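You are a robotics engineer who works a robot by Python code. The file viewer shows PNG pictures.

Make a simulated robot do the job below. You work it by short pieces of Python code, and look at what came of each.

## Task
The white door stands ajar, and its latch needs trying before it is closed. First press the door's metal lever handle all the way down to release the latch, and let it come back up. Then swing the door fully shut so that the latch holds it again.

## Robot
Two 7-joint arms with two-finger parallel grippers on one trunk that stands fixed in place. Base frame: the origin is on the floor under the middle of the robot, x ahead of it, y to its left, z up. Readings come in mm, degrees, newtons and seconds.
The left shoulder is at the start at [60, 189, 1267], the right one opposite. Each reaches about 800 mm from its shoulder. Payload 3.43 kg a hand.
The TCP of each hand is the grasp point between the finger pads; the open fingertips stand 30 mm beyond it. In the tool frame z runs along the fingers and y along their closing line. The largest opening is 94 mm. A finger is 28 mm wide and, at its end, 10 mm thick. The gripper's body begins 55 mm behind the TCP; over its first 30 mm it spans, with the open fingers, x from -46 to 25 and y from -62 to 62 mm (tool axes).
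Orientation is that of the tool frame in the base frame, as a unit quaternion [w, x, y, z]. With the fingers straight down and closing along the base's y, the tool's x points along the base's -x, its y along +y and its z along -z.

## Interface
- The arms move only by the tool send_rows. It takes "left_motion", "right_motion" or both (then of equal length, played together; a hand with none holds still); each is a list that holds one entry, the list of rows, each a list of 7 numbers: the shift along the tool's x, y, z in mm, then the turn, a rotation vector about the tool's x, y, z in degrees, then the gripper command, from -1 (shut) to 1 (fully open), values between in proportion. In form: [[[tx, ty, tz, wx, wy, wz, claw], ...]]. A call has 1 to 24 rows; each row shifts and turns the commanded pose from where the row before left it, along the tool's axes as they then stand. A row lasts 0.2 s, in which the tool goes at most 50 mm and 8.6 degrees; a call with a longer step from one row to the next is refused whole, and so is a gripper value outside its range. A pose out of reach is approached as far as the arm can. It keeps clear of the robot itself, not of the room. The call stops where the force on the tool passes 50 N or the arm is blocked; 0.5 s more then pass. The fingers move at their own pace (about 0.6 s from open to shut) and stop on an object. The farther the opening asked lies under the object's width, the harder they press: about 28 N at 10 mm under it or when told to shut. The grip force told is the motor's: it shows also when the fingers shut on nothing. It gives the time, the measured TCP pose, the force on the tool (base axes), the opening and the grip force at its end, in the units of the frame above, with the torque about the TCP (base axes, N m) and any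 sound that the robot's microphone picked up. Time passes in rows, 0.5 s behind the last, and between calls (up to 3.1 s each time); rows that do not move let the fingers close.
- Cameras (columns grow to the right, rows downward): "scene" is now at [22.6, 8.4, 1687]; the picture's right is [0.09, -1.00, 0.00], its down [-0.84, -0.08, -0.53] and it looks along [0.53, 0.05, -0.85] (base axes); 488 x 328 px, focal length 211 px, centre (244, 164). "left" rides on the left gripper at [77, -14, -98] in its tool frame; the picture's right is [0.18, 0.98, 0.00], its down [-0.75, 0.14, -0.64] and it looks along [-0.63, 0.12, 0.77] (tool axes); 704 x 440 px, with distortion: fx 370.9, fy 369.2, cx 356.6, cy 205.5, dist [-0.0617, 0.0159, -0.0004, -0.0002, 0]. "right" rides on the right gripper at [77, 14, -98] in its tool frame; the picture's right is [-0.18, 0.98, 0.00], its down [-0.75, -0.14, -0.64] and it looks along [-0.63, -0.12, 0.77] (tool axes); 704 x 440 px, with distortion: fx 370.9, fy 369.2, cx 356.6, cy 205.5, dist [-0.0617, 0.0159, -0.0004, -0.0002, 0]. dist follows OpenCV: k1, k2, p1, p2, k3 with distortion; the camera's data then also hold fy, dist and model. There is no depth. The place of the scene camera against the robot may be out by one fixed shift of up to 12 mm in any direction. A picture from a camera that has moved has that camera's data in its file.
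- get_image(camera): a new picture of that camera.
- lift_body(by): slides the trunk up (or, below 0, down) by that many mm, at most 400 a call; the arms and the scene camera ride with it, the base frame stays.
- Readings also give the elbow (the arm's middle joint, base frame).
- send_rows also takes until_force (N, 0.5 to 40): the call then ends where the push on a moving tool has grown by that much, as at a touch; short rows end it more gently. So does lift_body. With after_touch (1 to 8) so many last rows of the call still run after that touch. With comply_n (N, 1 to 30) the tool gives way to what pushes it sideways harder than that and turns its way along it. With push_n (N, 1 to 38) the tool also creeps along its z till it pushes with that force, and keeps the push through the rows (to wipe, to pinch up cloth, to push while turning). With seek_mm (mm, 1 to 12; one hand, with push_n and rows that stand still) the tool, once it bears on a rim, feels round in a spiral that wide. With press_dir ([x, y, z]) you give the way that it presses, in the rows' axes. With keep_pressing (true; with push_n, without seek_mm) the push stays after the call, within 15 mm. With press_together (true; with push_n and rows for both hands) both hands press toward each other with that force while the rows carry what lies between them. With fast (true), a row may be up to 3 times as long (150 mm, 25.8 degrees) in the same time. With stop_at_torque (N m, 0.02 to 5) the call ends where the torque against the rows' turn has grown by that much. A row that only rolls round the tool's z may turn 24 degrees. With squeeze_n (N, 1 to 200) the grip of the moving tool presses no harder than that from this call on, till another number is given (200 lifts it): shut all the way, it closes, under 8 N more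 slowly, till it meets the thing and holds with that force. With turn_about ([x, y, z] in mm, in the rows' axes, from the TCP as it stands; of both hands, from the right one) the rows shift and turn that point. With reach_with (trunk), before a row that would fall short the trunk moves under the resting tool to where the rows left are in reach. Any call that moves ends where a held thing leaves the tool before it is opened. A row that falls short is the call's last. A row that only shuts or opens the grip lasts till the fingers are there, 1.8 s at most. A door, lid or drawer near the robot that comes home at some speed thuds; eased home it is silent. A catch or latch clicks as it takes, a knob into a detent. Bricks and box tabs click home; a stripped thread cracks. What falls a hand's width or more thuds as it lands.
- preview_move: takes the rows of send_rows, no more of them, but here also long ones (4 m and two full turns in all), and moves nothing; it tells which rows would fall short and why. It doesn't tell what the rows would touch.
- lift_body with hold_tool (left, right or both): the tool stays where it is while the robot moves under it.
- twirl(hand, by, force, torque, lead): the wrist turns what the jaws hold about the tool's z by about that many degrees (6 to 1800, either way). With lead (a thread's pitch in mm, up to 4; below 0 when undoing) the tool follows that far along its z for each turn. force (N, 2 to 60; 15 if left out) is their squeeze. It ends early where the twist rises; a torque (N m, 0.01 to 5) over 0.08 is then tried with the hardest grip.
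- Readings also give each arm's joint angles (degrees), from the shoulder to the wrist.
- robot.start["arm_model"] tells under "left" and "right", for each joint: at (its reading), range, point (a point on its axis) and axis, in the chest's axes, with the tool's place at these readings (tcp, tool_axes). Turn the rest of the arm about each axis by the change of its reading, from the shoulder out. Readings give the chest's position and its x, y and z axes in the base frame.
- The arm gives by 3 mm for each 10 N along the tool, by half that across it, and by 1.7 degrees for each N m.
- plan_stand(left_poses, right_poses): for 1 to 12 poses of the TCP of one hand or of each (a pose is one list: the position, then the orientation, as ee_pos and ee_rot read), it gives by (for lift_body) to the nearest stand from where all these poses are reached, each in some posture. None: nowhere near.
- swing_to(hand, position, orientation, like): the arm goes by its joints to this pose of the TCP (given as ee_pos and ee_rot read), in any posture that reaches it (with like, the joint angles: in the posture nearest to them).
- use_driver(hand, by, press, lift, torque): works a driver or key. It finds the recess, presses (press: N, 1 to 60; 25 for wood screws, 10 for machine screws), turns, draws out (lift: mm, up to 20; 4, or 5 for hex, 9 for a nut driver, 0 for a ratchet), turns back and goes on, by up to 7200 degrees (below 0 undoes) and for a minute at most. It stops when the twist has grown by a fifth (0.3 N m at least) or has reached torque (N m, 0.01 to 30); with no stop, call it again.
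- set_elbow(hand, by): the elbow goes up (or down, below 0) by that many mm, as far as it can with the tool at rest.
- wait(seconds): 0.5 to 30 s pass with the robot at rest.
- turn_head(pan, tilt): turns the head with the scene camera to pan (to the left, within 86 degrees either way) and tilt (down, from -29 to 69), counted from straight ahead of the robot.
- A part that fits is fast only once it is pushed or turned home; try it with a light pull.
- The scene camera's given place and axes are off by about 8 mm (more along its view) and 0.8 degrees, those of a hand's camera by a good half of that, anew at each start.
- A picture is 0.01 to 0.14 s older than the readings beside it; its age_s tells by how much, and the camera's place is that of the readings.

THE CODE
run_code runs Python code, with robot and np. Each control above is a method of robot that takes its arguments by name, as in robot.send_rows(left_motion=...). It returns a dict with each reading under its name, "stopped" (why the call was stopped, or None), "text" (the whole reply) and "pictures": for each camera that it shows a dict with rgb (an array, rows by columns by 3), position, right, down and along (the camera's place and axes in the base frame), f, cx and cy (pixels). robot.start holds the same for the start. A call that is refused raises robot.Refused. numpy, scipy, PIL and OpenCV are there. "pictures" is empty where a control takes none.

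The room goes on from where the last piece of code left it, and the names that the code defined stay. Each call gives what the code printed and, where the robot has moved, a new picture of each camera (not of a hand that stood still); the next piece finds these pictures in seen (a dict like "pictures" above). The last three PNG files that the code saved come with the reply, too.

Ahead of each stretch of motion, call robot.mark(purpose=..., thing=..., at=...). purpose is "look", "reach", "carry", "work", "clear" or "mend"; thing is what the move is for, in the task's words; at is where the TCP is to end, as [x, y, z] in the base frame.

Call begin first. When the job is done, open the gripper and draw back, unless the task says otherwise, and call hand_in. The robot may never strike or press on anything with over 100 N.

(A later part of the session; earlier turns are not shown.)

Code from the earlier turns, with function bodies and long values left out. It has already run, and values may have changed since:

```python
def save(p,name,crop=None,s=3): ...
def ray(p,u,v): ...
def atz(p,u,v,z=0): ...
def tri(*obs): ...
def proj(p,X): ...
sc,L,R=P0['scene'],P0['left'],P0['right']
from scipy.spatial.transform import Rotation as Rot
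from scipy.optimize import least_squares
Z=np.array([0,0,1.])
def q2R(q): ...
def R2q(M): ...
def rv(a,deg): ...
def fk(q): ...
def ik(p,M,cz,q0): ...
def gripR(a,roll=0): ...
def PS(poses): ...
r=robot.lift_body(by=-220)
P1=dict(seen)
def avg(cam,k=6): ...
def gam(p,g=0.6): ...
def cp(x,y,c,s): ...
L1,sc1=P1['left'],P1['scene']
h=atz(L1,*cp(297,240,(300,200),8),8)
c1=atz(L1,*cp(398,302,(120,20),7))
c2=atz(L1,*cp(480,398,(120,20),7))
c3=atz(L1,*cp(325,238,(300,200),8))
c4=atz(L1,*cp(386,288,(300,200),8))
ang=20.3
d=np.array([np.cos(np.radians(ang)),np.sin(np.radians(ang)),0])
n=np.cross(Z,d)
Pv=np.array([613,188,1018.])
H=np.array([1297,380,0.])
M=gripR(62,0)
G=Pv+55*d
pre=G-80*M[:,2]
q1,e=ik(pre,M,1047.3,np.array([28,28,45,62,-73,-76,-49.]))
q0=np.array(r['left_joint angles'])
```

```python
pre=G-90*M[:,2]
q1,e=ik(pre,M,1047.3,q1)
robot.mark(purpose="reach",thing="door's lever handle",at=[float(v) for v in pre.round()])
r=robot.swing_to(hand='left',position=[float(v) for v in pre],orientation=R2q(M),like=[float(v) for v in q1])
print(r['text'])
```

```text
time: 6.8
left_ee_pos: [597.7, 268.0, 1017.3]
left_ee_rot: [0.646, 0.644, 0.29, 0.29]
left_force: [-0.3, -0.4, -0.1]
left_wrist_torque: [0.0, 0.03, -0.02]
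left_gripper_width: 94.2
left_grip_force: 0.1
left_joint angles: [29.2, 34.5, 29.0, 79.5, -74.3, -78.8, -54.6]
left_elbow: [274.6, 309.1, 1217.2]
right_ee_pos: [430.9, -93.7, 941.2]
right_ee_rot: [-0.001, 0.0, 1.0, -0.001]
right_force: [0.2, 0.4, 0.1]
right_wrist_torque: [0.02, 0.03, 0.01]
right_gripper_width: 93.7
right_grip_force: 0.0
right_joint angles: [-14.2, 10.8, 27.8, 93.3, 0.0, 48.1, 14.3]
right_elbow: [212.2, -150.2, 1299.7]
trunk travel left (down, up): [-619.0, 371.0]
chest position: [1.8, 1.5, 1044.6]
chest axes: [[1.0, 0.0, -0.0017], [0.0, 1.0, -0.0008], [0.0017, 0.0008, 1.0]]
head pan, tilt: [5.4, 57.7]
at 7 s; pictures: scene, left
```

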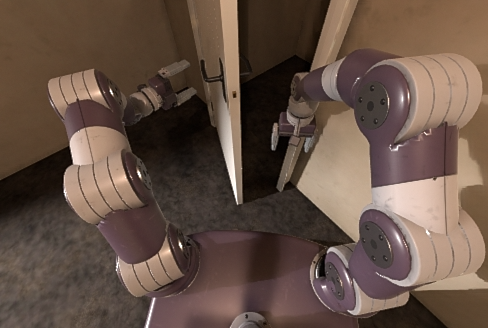

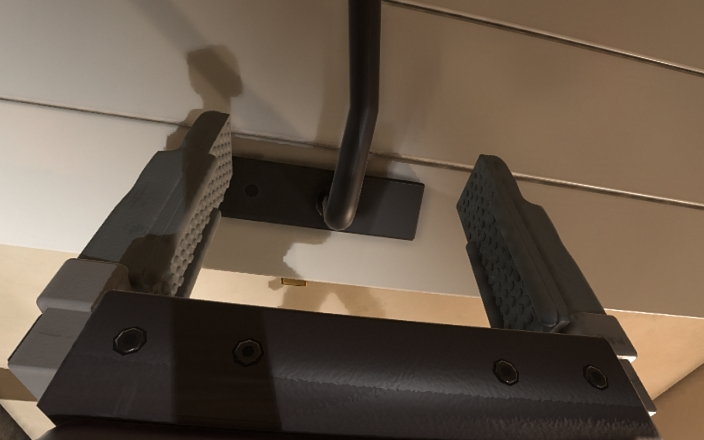

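```python
P2=dict(seen);L2=P2['left']
print({k:v for k,v in L2.items() if k!='rgb'})
save(gam(L2,.5),'a.png',crop=(200,0,460,310),s=4)
save(gam(L,.5),'b.png',crop=(180,195,300,315),s=9)
save(gam(P2['scene']),'c.png',crop=(120,30,280,140),s=8)
```

```text
{'position': array([ 575.6,  389.8, 1003.6]), 'right': array([0.1207, 0.1424, 0.9824]), 'down': array([-0.9803, -0.1389,  0.1406]), 'along': array([ 0.1564, -0.98  ,  0.1228]), 'f': 370.9, 'cx': 356.6, 'cy': 205.5, 'fy': 369.2, 'dist': array([-0.0617,  0.0159, -0.0004, -0.0002,  0.    ]), 'model': 'radial', 'age_s': 0.036}
at 7 s; pictures: a.png, b.png, c.png
```

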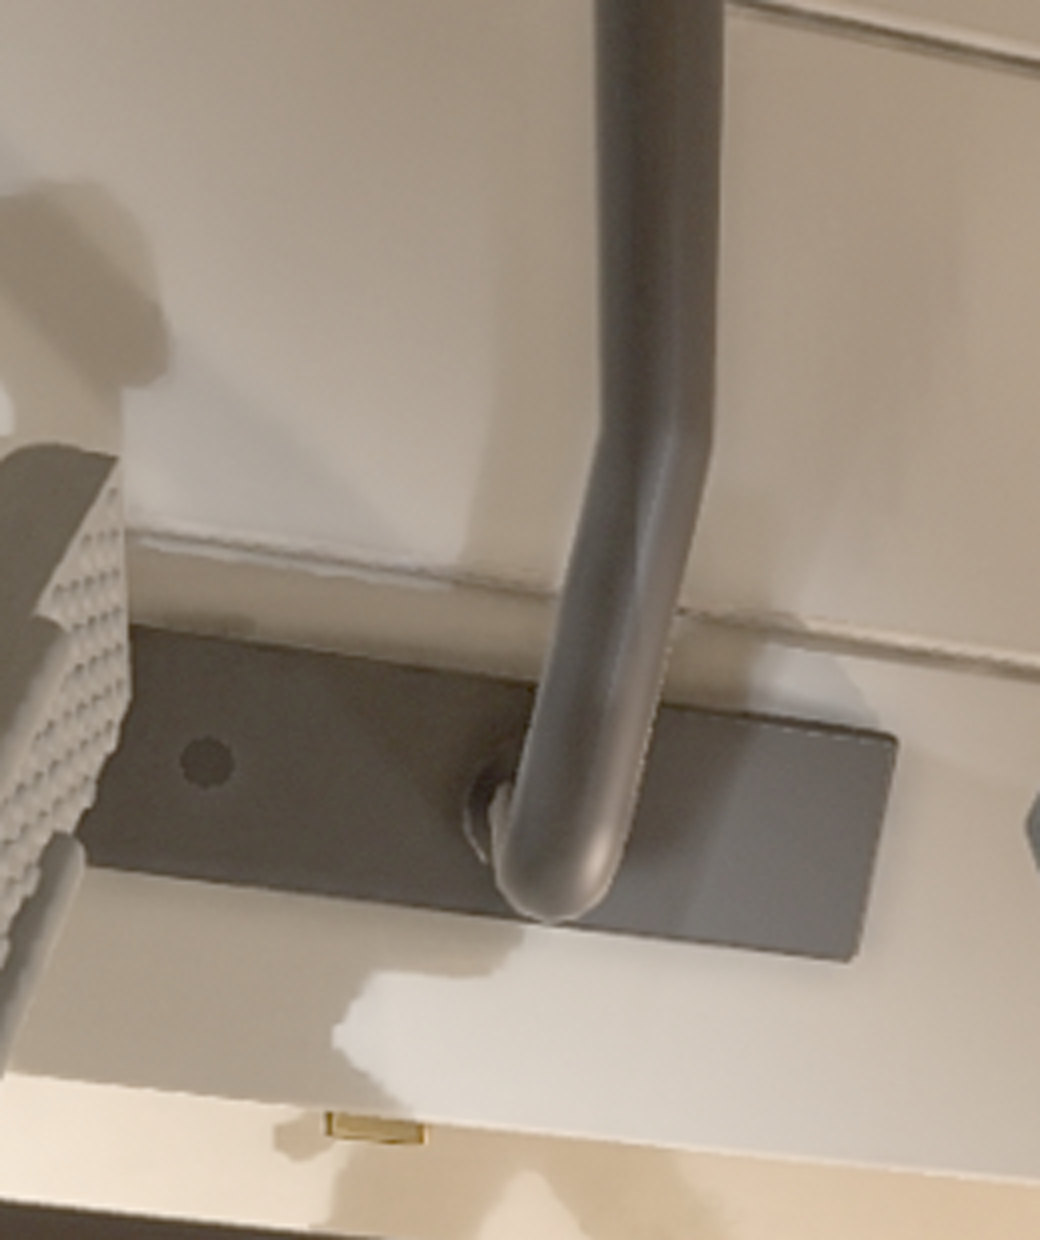

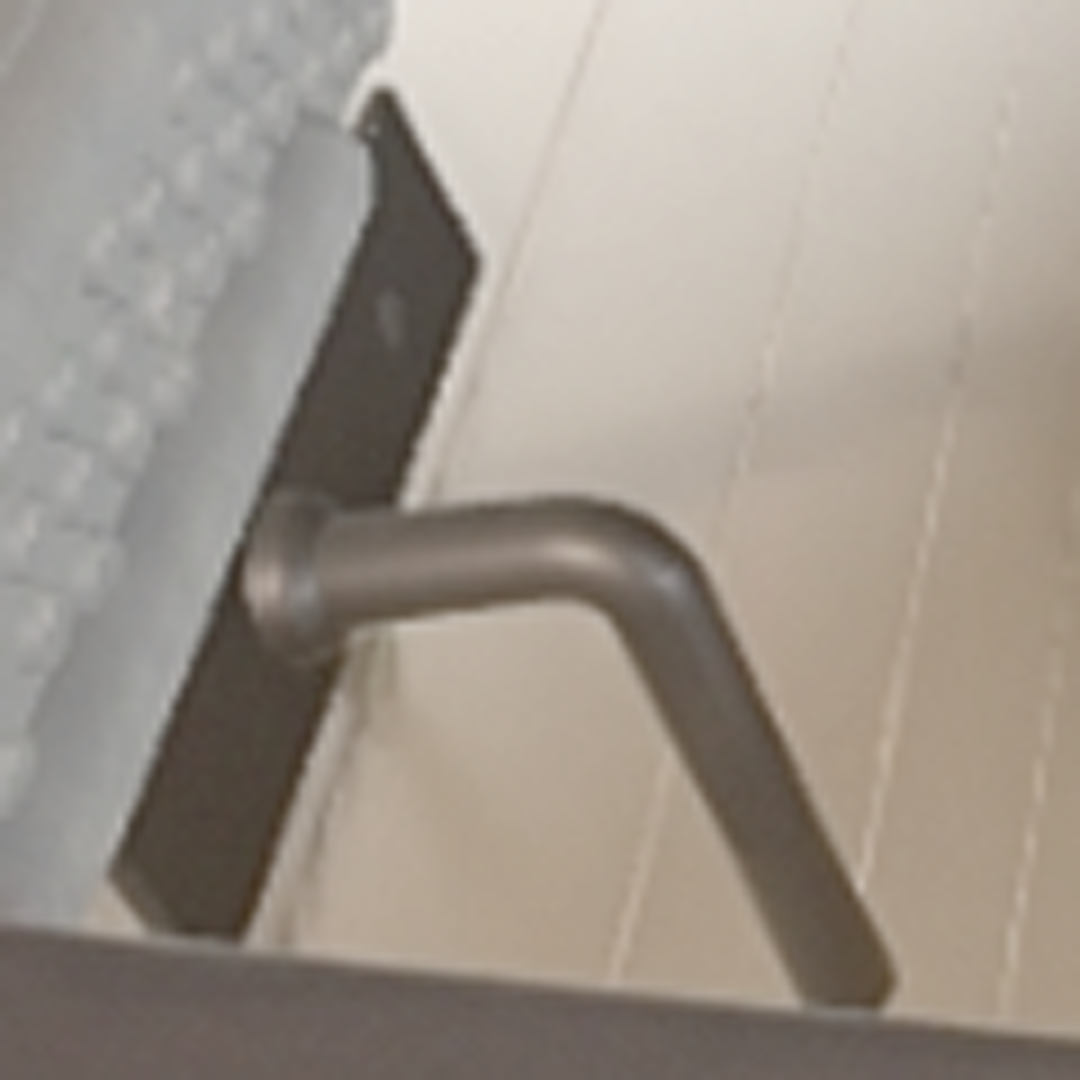

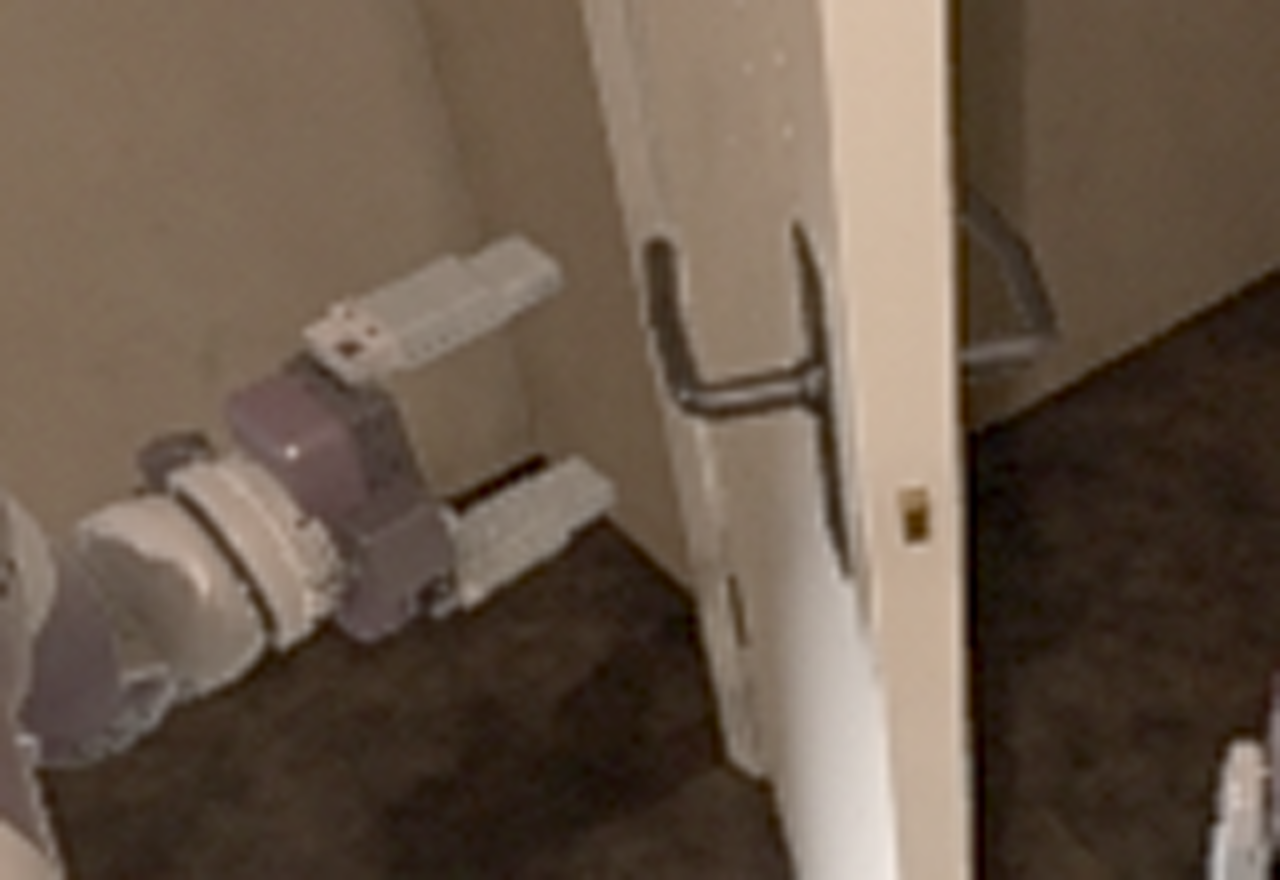

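```python
A=lambda x,y:(L2,*cp(x,y,(200,0),4));B=lambda x,y:(L,*cp(x,y,(180,195),9))
print('keyhole',tri(A(207,762),B(388,315)))
print('plate corner',tri(A(852,962),B(112,872)))
print('root',tri(A(540,812),B(300,578)))
print('elbow',tri(A(560,850),B(640,570)))
def atplane(p,u,v,P,nn):
    o,dd=ray(p,u,v);return o+dd*((P-o)@nn)/(dd@nn)
# lever centre line: plane of L's view of the lever x L2 rays
o,d1=ray(*B(680,640));_,d2=ray(*B(848,990));nn=np.cross(d1,d2)
for xy in [(575,790),(596,700),(620,590),(657,430),(660,200),(660,5)]:
    X=atplane(*A(*xy),o,nn);print(xy,X.round(1),'r',round((X-Pv)@d,1),'n',round((X-Pv)@n,1))
print('dia',np.linalg.norm(atplane(*A(600,300),Pv,n)-atplane(*A(718,300),Pv,n)))
def rows_from(p,M,targets):
    out=[]
    for q,N,c in targets:
        out.append([*map(float,M.T@(q-p)),*map(float,np.degrees(Rot.from_matrix(M.T@N).as_rotvec())),float(c)]);p,M=q,N
    return out
def pose(r): return np.array(r['left_ee_pos']),q2R(r['left_ee_rot'])
T=[(G,M,1)]+[(H+rv(Z,c)@(G-H),rv(Z,c)@M,1) for c in (3,6,9,12,15,18,20,22,23,24,25,26,27,28,29)]
print(robot.preview_move(left_motion=[rows_from(*pose(r),T)])['text'])
```

```text
keyhole (array([618.8, 140.1, 966.6]), [np.float64(4.4), np.float64(4.4)])
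plate corner (array([ 601.9,  136. , 1084.2]), [np.float64(7.6), np.float64(7.6)])
root (array([ 617.9,  141.9, 1022.8]), [np.float64(4.3), np.float64(4.3)])
elbow (array([ 605.6,  191. , 1023.2]), [np.float64(4.7), np.float64(4.7)])
(575, 790) [ 611.1  190.  1020.8] r -1.1 n 2.5
(596, 700) [ 623.   194.5 1021.7] r 11.6 n 2.6
(620, 590) [ 637.3  199.7 1022.5] r 26.8 n 2.6
(657, 430) [ 657.4  207.3 1023.9] r 48.3 n 2.7
(660, 200) [ 686.   214.3 1019.7] r 77.6 n -0.7
(660, 5) [ 710.1  220.1 1015.9] r 102.2 n -3.6
dia 15.584380513992187
left hand would fall short: row 15, 16 (row 15: the arm is stretched; short by 4.0 mm and 0.0 degrees; no clear posture reaches the last pose from here; with reach_with the robot looks for a place from which the rows are in reach)
at 7 s; pictures: scene
```

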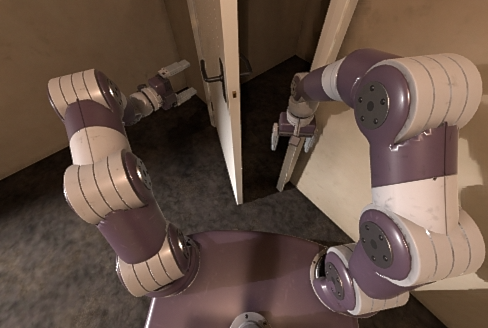

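```python
sc2=P2['scene']
def corr(p,x):
    Bm=np.c_[p['right'],p['down'],p['along']];q=dict(p)
    q['position']=p['position']+Bm@x[:3];B2=Bm@Rot.from_rotvec(np.radians(x[3:])).as_matrix()
    q['right'],q['down'],q['along']=B2.T;return q
C=lambda x,y:(sc,*cp(x,y,(180,70),8));D=lambda x,y:(sc1,*cp(x,y,(180,30),10))
pts={
'keyhole':([A(207,762),B(388,315)],None),
'plate':([A(852,962),B(118,868)],None),
'root':([A(540,812),B(300,578),C(376,436),D(418,490)],None),
'elbow':([A(562,845),B(640,570),C(282,448),D(265,508)],None),
'tip':([B(846,985),C(247,305),D(226,320)],None),
'foot':([(L,*cp(585,39,(0,0),2)),(L1,*cp(1139,123,(120,20),7)),C(468,1160)],8),
'casing':([(L,*cp(400,85,(0,0),2)),(L1,*cp(398,302,(120,20),7)),C(778,1066)],0),
'corner':([(L,*cp(786,556,(0,0),2)),(L1,*cp(768,892,(300,200),8)),C(92,266),D(76,573)],0),
'hfoot':([(L,*cp(1070,140,(170,180),6)),(L1,*cp(386,288,(300,200),8)),C(274,558),D(312,955)],0),
}
names=list(pts);X0=np.array([tri(*pts[k][0])[0] for k in names])
p2,M2=pose(r)
def res(v):
    xh,xs=v[:6],v[6:12];X=v[14:].reshape(-1,3);out=[]
    for k,x in zip(names,X):
        for p,u,w in pts[k][0]:
            out+=list((proj(corr(p,xh if 'dist' in p else xs),x)-[u,w])/(1.5 if p is L2 else .7))
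        if pts[k][1] is not None: out.append((x[2]-pts[k][1])/2)
    for sy,uv in ((-47.1,(229.3,114)),(47.1,(481,154.3))):
        out+=list((proj(corr(L2,xh),p2+M2@[v[12],sy,v[13]])-uv)/1.5)
    out+=[(v[12]-10)/4,(v[13]-30)/2]
    return np.r_[out,xh[:3]/4,xh[3:]/.45,xs[:3]/8,xs[3:]/.7]
f=least_squares(res,np.r_[np.zeros(12),10,30,X0.ravel()])
print(f.x[:14].round(2),f.cost);xh,xs=f.x[:6],f.x[6:12]
XX=dict(zip(names,f.x[14:].reshape(-1,3)))
for k in names: print(k,XX[k].round(1))
Lc,L1c,L2c=[corr(p,xh) for p in (L,L1,L2)]
o,d1=ray(Lc,*B(680,640)[1:]);_,d2=ray(Lc,*B(848,990)[1:]);nn=np.cross(d1,d2)
for xy in [(575,790),(596,700),(620,590),(657,430),(660,200),(660,5)]:
    X=atplane(L2c,*A(*xy)[1:],o,nn);print(xy,X.round(1),'r',round((X-Pv)@d,1),'n',round((X-Pv)@n,1))
print('root r,n',(XX['root']-Pv)@d,(XX['root']-Pv)@n)
e=atz(L1c,*cp(1139,123,(120,20),7),8);h=atz(L1c,*cp(297,240,(300,200),8),8)
print('door',e,h,np.degrees(np.arctan2(*(h-e)[[1,0]])),np.linalg.norm(h-e))
print('jamb',atz(L1c,*cp(480,398,(120,20),7)),atz(L1c,*cp(474,425,(120,20),7)))
```

```text
[-6.000e-01 -6.020e+00  9.800e-01 -3.000e-02  2.400e-01  1.200e-01
 -7.650e+00  2.490e+00 -1.000e-02 -6.100e-01  2.600e-01  4.400e-01
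  1.476e+01  2.837e+01] 15.824695283520672
keyhole [621.2 140.1 962.7]
plate [ 605.1  137.  1080.1]
root [ 620.4  142.2 1018.6]
elbow [ 608.7  191.5 1018.9]
tip [ 710.9  224.8 1015.5]
foot [562.8 109.9   8. ]
casing [ 695.1 -204.3   -0. ]
corner [1.8222e+03 7.7340e+02 1.0000e-01]
hfoot [1.3212e+03 4.3170e+02 1.0000e-01]
(575, 790) [ 616.   195.9 1019.8] r 5.6 n 6.4
(596, 700) [ 627.6  200.3 1020.7] r 17.9 n 6.4
(620, 590) [ 641.4  205.3 1021.5] r 32.6 n 6.4
(657, 430) [ 660.9  212.7 1022.9] r 53.5 n 6.5
(660, 200) [ 688.6  219.6 1018.9] r 81.9 n 3.4
(660, 5) [ 712.   225.2 1015.2] r 105.7 n 0.5
root r,n -8.905853691718884 -45.48686409220033
door [562.87438863 109.78752778   8.        ] [1288.95617906  379.99127558    8.        ] 20.41222417951804 774.7288762677497
jamb [ 732.79942532 -172.32468105    0.        ] [ 745.96935922 -176.09501987    0.        ]
at 7 s; pictures: none, as the robot has not moved
```

```python
Pv=np.array([603,190,1019.]);H=np.array([1290,385,0.])
G=Pv+65*d-4*M[:,2];G[2]=1021.3
p,Mc=pose(r)
T=[(p+(G-p)*s,M,c) for s,c in ((.15,.7),(.42,.35),(.7,.1),(.9,0),(1,-.1),(1,-1),(1,-1),(1,-1))]
robot.mark(purpose="reach",thing="door's lever handle",at=[float(v) for v in G.round()])
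r=robot.send_rows(left_motion=[rows_from(p,Mc,T)])
def show(r): print('\n'.join(l for l in r['text'].split('\n') if not l.startswith(('right_','trunk','chest axes','head'))))
show(r)
```

```text
time: 9.1
left_ee_pos: [660.8, 213.8, 1023.4]
left_ee_rot: [0.643, 0.646, 0.297, 0.284]
left_force: [0.1, -0.4, 1.5]
left_mean force: [-0.07, 0.34, 2.35]
left_wrist_torque: [-0.18, 0.59, 0.14]
left_gripper_width: 19.6
left_grip_force: 28.1
left_joint angles: [19.7, 40.6, 24.8, 71.2, -68.7, -70.2, -49.4]
left_elbow: [308.4, 277.7, 1199.2]
left joints allow a turn about the tool's z of: [130.0, -220.0]
chest position: [1.8, 1.2, 1044.7]
at 9 s; pictures: scene, left
```

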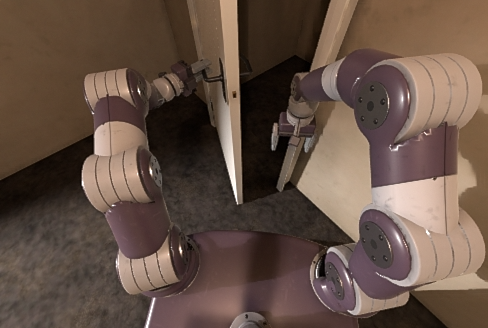

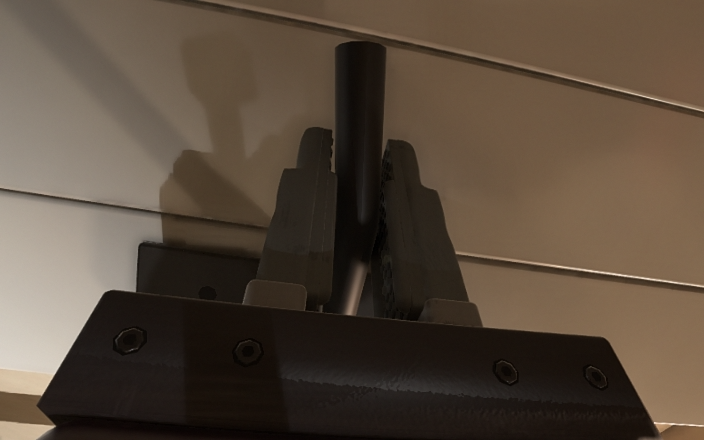

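```python
P3=dict(seen)
G0=G.copy();G0[2]=1022.5;M0=M.copy()
def lev(a): Rd=rv(n,a);return Pv+Rd@(G0-Pv),Rd@M0
def levinfo(r):
    p,Mc=pose(r);v=p-Pv;v0=G0-Pv
    a=np.degrees(np.arctan2(-v[2],v@d)-np.arctan2(-v0[2],v0@d))
    F=np.array(r['left_force']);Tq=np.array(r['left_wrist_torque'])
    print('lever angle',round(a,1),'hand rot',np.degrees(Rot.from_matrix(Mc@M0.T).as_rotvec())@n,'torque about spindle',round((Tq+np.cross(v/1000,F))@n,2),'F rad,tan,n',(np.c_[rv(n,a)@d,rv(n,a)@Z,n].T@F).round(1));return a
robot.mark(purpose="work",thing="door's lever handle",at=[float(v) for v in lev(42)[0].round()])
r=robot.send_rows(left_motion=[rows_from(G,M,[(*lev(a),-1) for a in (4,8,12,16,20,23,26)])],until_force=30)
show(r);a=levinfo(r)
```

```text
time: 11.0
left_ee_pos: [657.2, 213.2, 996.7]
left_ee_rot: [0.616, 0.639, 0.444, 0.123]
left_force: [1.3, 0.1, 4.7]
left_wrist_torque: [0.06, 0.04, -0.06]
left_gripper_width: 19.3
left_grip_force: 27.7
left_joint angles: [19.8, 41.8, 19.9, 72.9, -80.2, -62.9, -20.8]
left_elbow: [306.3, 281.2, 1209.5]
left joints allow a turn about the tool's z of: [160.0, -190.0]
chest position: [1.7, 1.3, 1044.6]
lever angle 23.9 hand rot 26.306522009401743 torque about spindle -0.29 F rad,tan,n [-0.8  4.8 -0.4]
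at 11 s; pictures: scene, left
```

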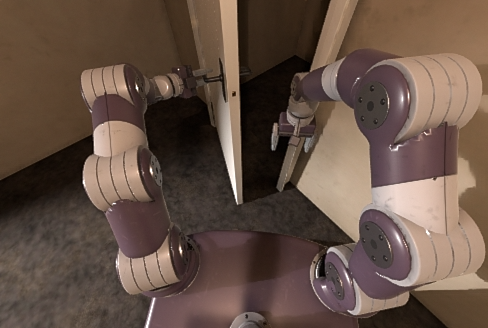

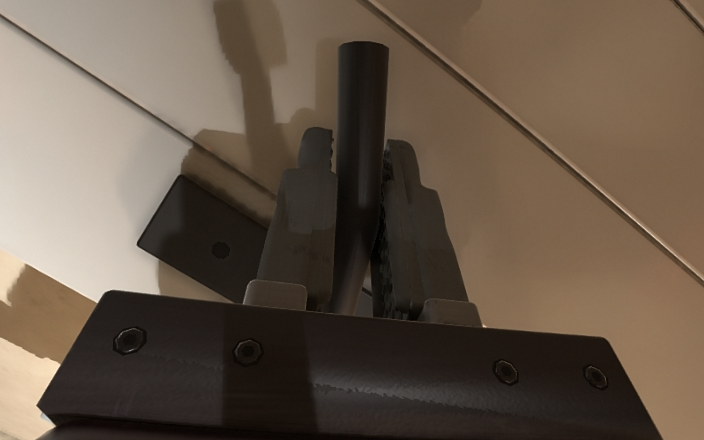

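```python
P4=dict(seen)
r=robot.send_rows(left_motion=[rows_from(*lev(26),[(*lev(a),-1) for a in np.arange(28,60,2)])],until_force=10)
show(r);a=levinfo(r)
```

```text
time: 13.7
left_ee_pos: [648.9, 211.2, 982.1]
left_ee_rot: [0.579, 0.619, 0.53, 0.012]
left_force: [3.3, 1.9, 2.5]
left_wrist_torque: [0.06, -0.14, -0.01]
left_gripper_width: 19.6
left_grip_force: 28.0
left_joint angles: [20.0, 43.5, 16.2, 73.0, -90.1, -61.2, 0.2]
left_elbow: [308.8, 281.8, 1208.8]
left joints allow a turn about the tool's z of: [180.0, -170.0]
chest position: [2.2, 1.4, 1044.5]
stopped in row 11 (left hand): the force on the tool changed by as much as was asked; the commanded pose now lies on the row's line, as far along as the tool got
lever angle 39.4 hand rot 43.117754747490764 torque about spindle -0.42 F rad,tan,n [1.3 4.3 0.6]
at 14 s; pictures: scene, left
```

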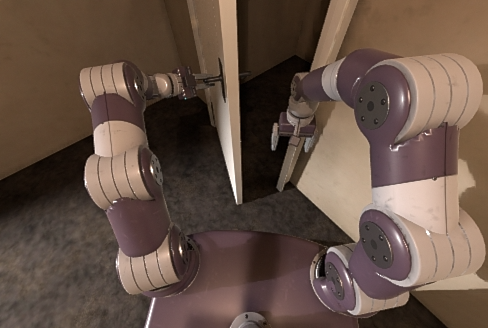

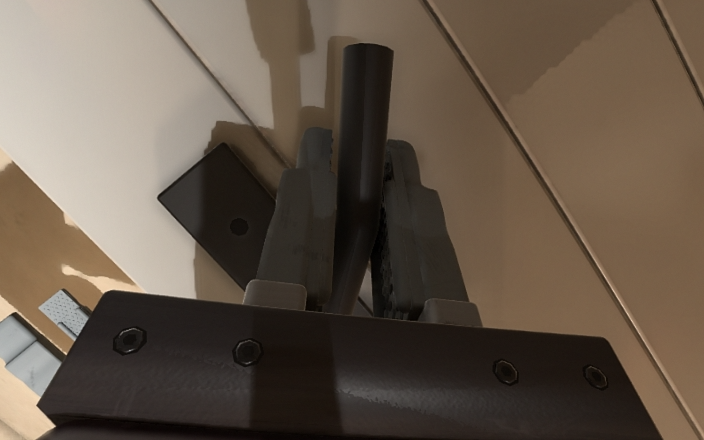

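```python
P5=dict(seen)
save(np.hstack([gam(p['scene'])[45:115,190:265] for p in (P3,P4,P5)]),'a.png',s=6)
```

```text
at 14 s; pictures: a.png
```

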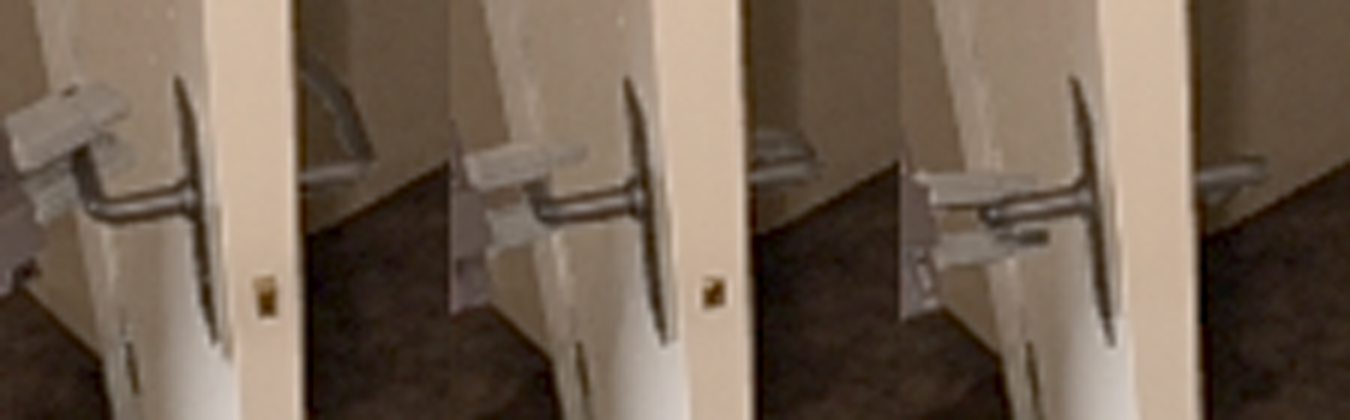

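```python
robot.mark(purpose="work",thing="door's lever handle",at=[float(v) for v in G0.round()])
T=[(*lev(a),-1) for a in (38,31,23,15,8,3,0)]
T[-1]=(G0+[0,0,.8],M0,-1)
r=robot.send_rows(left_motion=[rows_from(*pose(r),T)])
show(r);a=levinfo(r)
```

```text
time: 15.5
left_ee_pos: [660.4, 215.6, 1022.9]
left_ee_rot: [0.645, 0.644, 0.298, 0.283]
left_force: [2.8, 0.6, 0.5]
left_wrist_torque: [-0.17, 0.46, 0.15]
left_gripper_width: 19.3
left_grip_force: 27.8
left_joint angles: [19.9, 40.3, 25.4, 70.8, -68.5, -70.5, -49.1]
left_elbow: [304.8, 279.3, 1197.9]
left joints allow a turn about the tool's z of: [130.0, -220.0]
chest position: [2.3, 1.5, 1044.6]
heard: thud
lever angle -0.4 hand rot 1.207475927704409 torque about spindle 0.47 F rad,tan,n [ 2.8  0.5 -0.4]
at 16 s; pictures: scene, left
```

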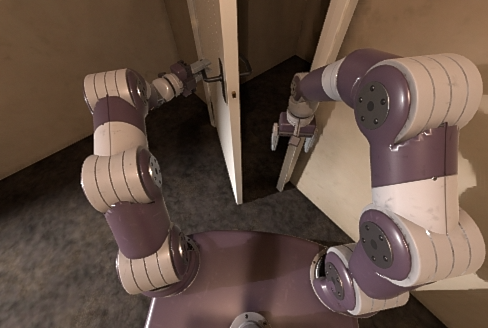

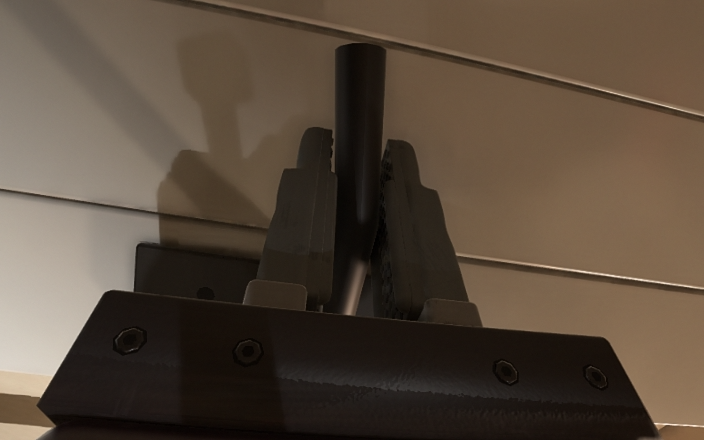

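```python
P6=dict(seen)
G1=np.array([660.3,215.4,1023.0])
def door(c): Rc=rv(Z,c);return H+Rc@(G1-H),Rc@M0
def doorinfo(r):
    p,Mc=pose(r);v=p-H;v0=G1-H
    c=np.degrees(np.arctan2(np.cross(v0,v)[2],v0[:2]@v[:2]));F=np.array(r['left_force'])
    print('door turned',round(c,2),'radius',round(np.hypot(*v[:2]),1),'F along,normal,z',(np.c_[rv(Z,c)@d,rv(Z,c)@n,Z].T@F).round(1));return c
rows=rows_from(*door(0),[(*door(c),-1) for c in (.6,1.8,3.6,5.8,8,10.2,12.4,14.6,16.6,18.4,19.8,20.8,21.4)])
pv=robot.preview_move(left_motion=[rows])['text'];print(pv)
if 'would fall short' not in pv:
    robot.mark(purpose="work",thing="white door",at=[float(v) for v in door(25)[0].round()])
    r=robot.send_rows(left_motion=[rows]);show(r);c=doorinfo(r)
```

```text
every row is in reach
time: 18.5
left_ee_pos: [766.7, -3.4, 1022.7]
left_ee_rot: [0.578, 0.579, 0.412, 0.401]
left_force: [2.0, 0.9, 1.3]
left_wrist_torque: [-0.04, 0.25, 0.37]
left_gripper_width: 19.2
left_grip_force: 28.2
left_joint angles: [-13.5, 51.2, 21.5, 53.3, -10.8, -36.0, -80.6]
left_elbow: [341.3, 121.5, 1157.7]
left joints allow a turn about the tool's z of: [90.0, -250.0]
chest position: [3.2, 0.2, 1043.0]
door turned 21.51 radius 651.7 F along,normal,z [ 2.1 -0.7  1.3]
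at 19 s; pictures: scene, left
```

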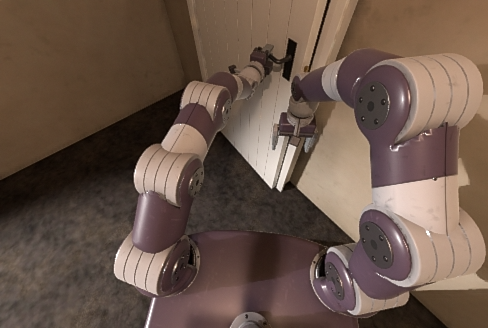

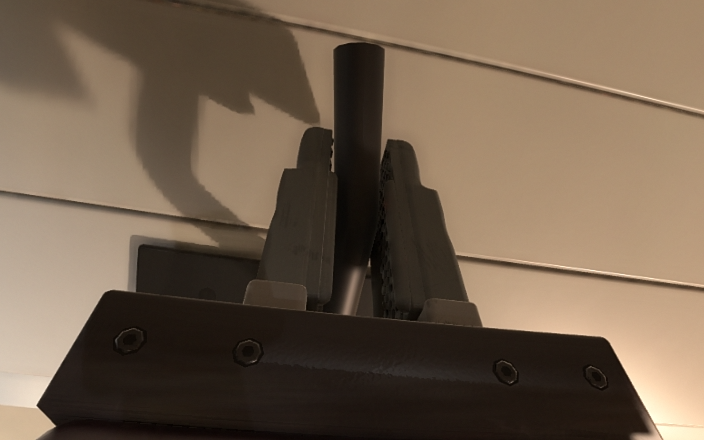

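```python
P7=dict(seen)
cs=[21.8,22.2,22.6,23,23.3,23.6,23.9,24.2,24.45,24.7,24.95,25.2,25.45,25.7,25.95,26.2,26.45,26.7,27]
robot.mark(purpose="work",thing="white door",at=[float(v) for v in door(25)[0].round()])
r=robot.send_rows(left_motion=[rows_from(*door(21.4),[(*door(c),-1) for c in cs])],until_force=20)
show(r);c=doorinfo(r)
```

```text
time: 21.3
left_ee_pos: [783.9, -26.2, 1022.9]
left_ee_rot: [0.569, 0.567, 0.425, 0.417]
left_force: [-7.2, 10.5, 0.4]
left_wrist_torque: [-0.08, 0.06, -0.12]
left_gripper_width: 19.2
left_grip_force: 28.3
left_joint angles: [-16.5, 58.7, 16.8, 45.0, -0.7, -30.3, -88.6]
left_elbow: [349.1, 103.0, 1131.2]
left joints allow a turn about the tool's z of: [80.0, -260.0]
chest position: [0.2, 1.5, 1043.0]
stopped in row 12 (left hand): the force on the tool changed by as much as was asked; the commanded pose now lies on the row's line, as far along as the tool got
door turned 24.02 radius 652.1 F along,normal,z [ 2.2 12.5  0.4]
at 21 s; pictures: scene, left
```

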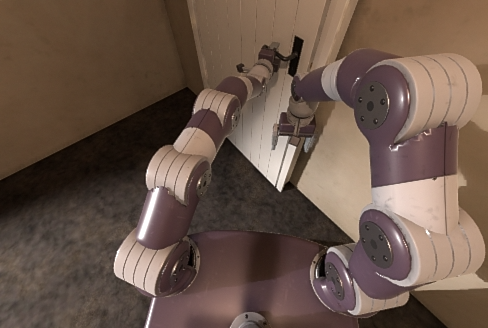

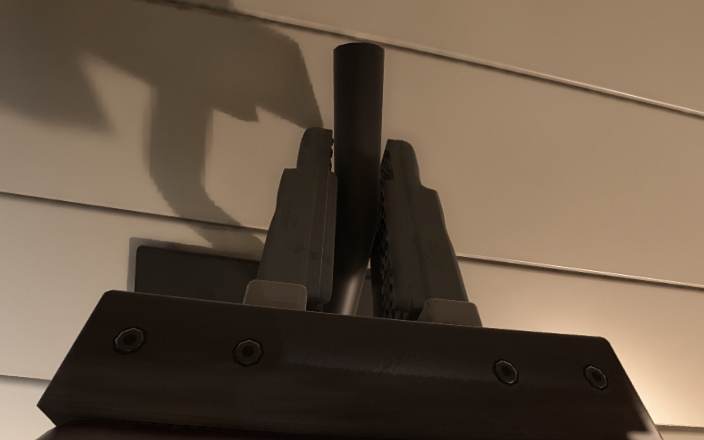

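```python
P8=dict(seen)
s8=avg('scene')
save(np.hstack([gam(p,.8)[0:200,250:370] for p in (P7['scene'],s8)]),'a.png',s=6)
R8=robot.get_image(camera='right')['pictures']['right']
save(R8,'b.png',s=2)
save(np.hstack([gam(p,.8)[40:300,280:400] for p in (P1['right'],R8)]),'c.png',s=5)
```

```text
at 21 s; pictures: a.png, b.png, c.png
```

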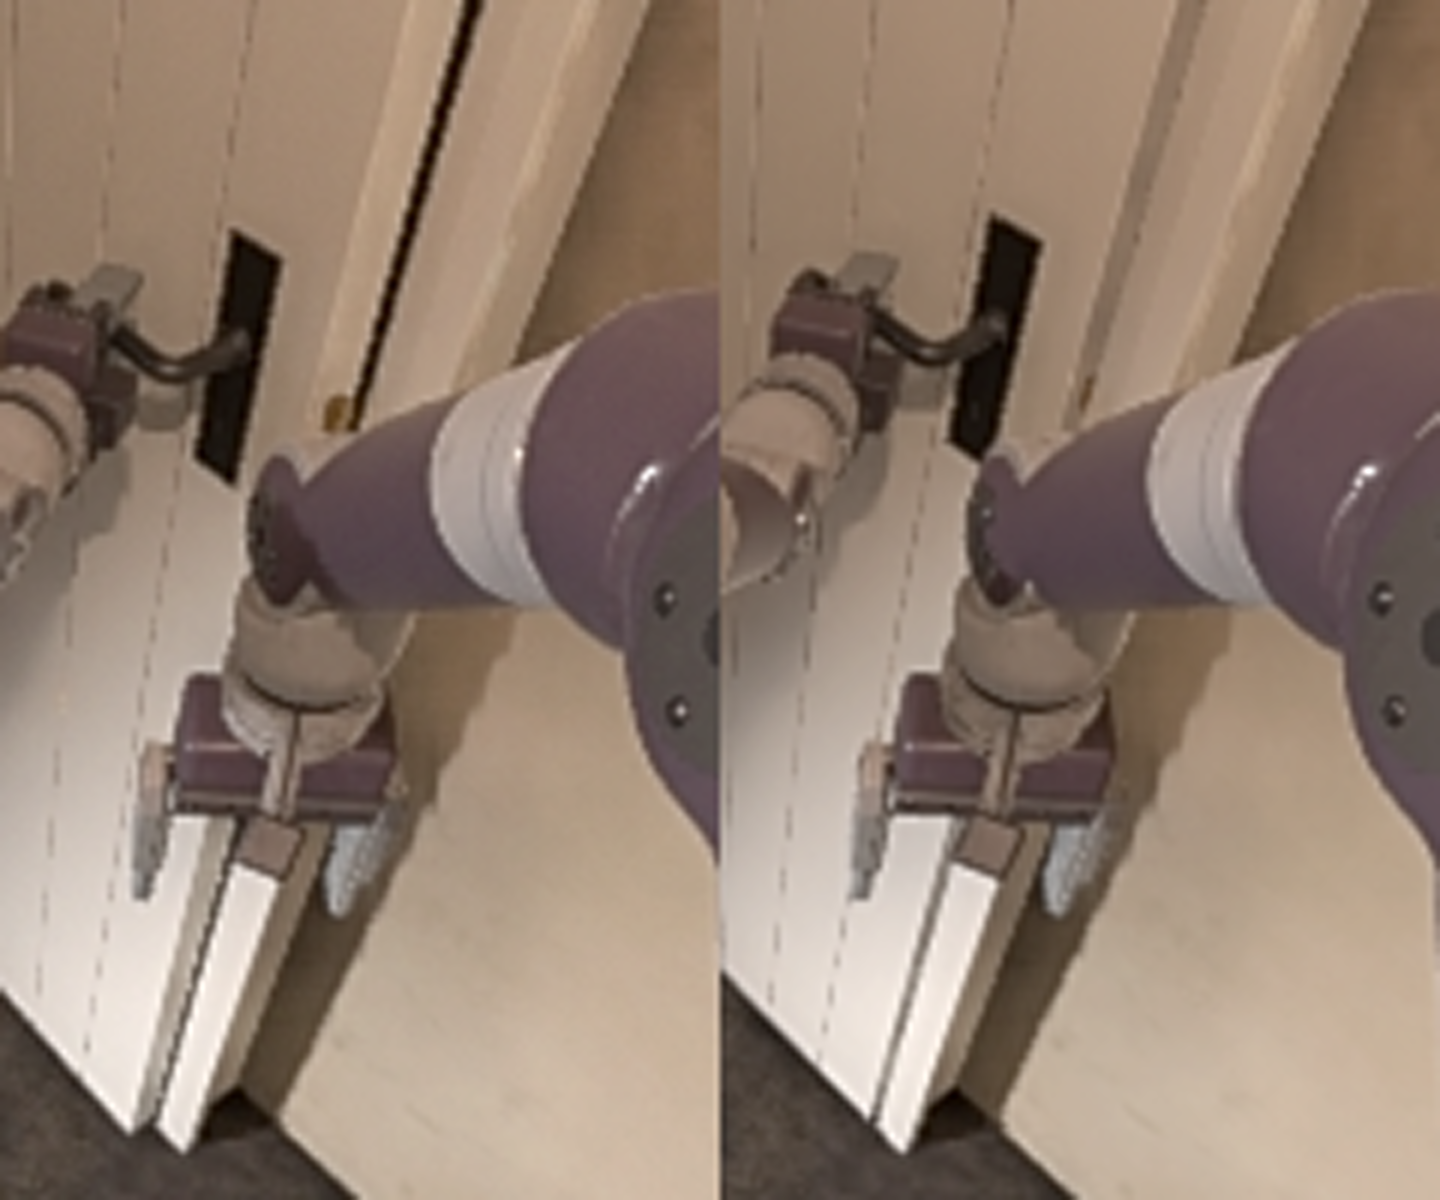

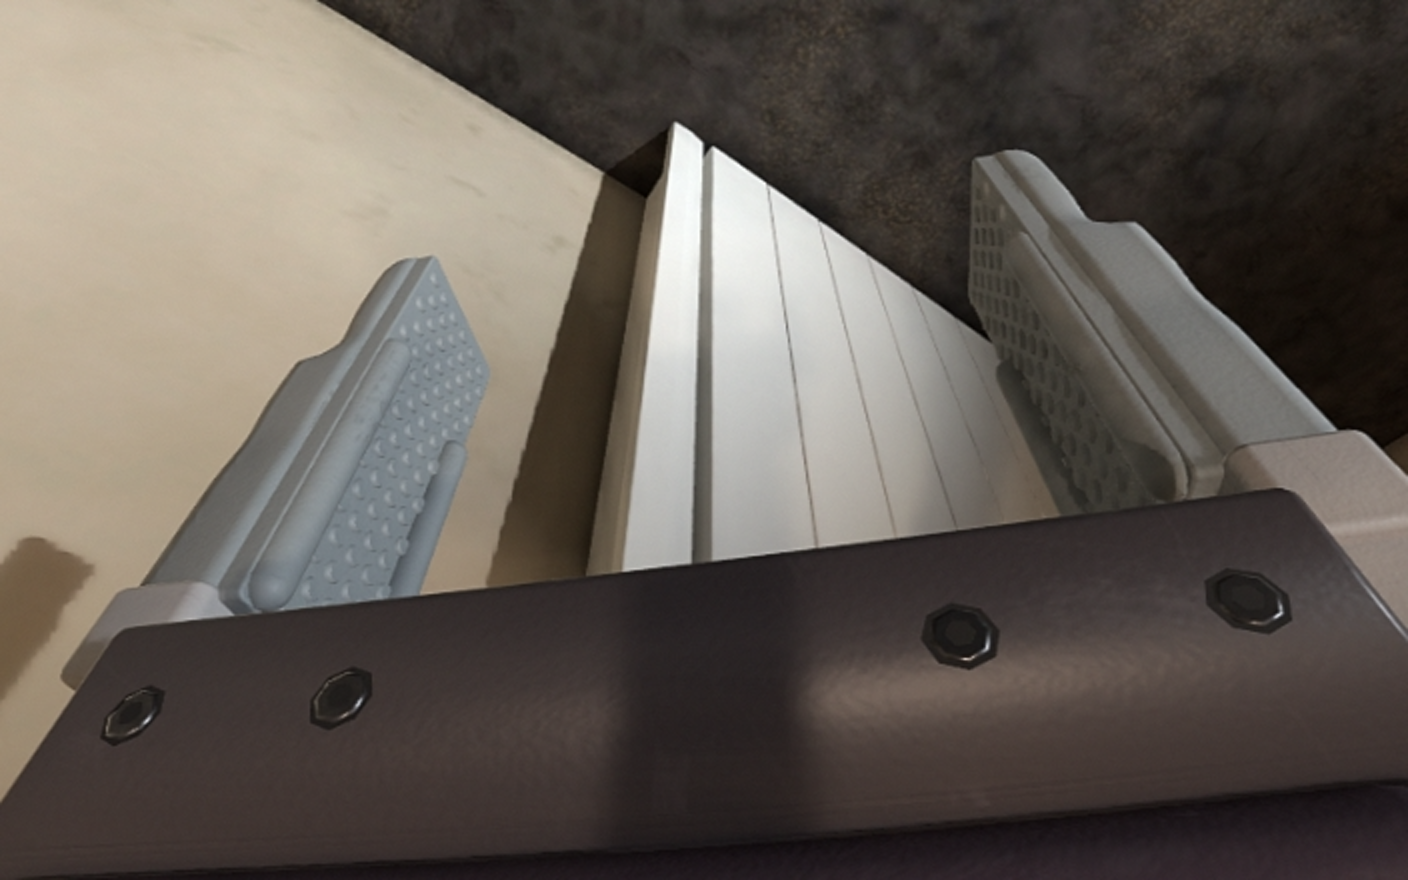

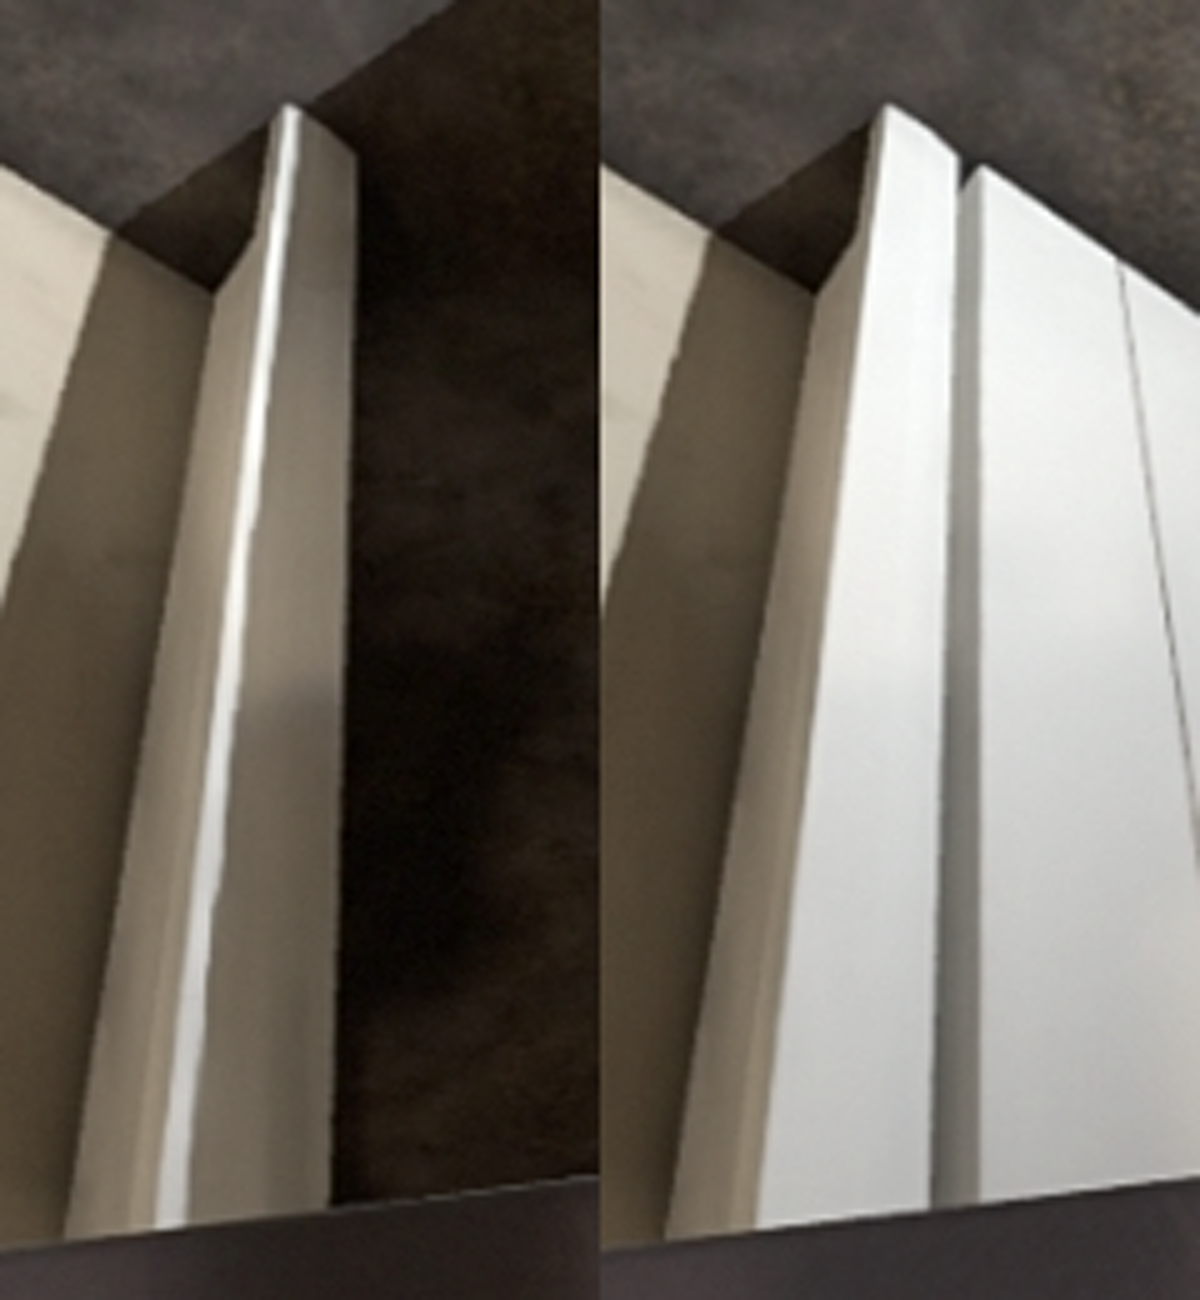

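```python
cs=list(np.arange(24.3,26.6,.2))
r=robot.send_rows(left_motion=[rows_from(*door(24.1),[(*door(c),-1) for c in cs])],until_force=22)
show(r);c=doorinfo(r)
R9=robot.get_image(camera='right')['pictures']['right'];s9=avg('scene',3)
save(np.hstack([gam(p,.8)[0:100,250:370] for p in (s8,s9)]),'a.png',s=6)
save(np.hstack([gam(p,.8)[40:300,280:400] for p in (R8,R9)]),'c.png',s=4)
```

```text
time: 23.0
left_ee_pos: [784.1, -26.3, 1022.4]
left_ee_rot: [0.567, 0.563, 0.432, 0.417]
left_force: [-12.0, 12.1, 3.6]
left_wrist_torque: [-0.21, 0.14, -0.09]
left_gripper_width: 19.2
left_grip_force: 27.9
left_joint angles: [-16.8, 58.9, 16.7, 44.8, 1.6, -30.0, -90.4]
left_elbow: [347.2, 101.4, 1132.8]
left joints allow a turn about the tool's z of: [80.0, -260.0]
chest position: [-0.1, 1.5, 1043.1]
stopped in row 6 (left hand): the force on the tool changed by as much as was asked; the commanded pose now lies on the row's line, as far along as the tool got
door turned 24.04 radius 652.0 F along,normal,z [-0.1 17.   3.6]
at 23 s; pictures: scene, a.png, c.png
```

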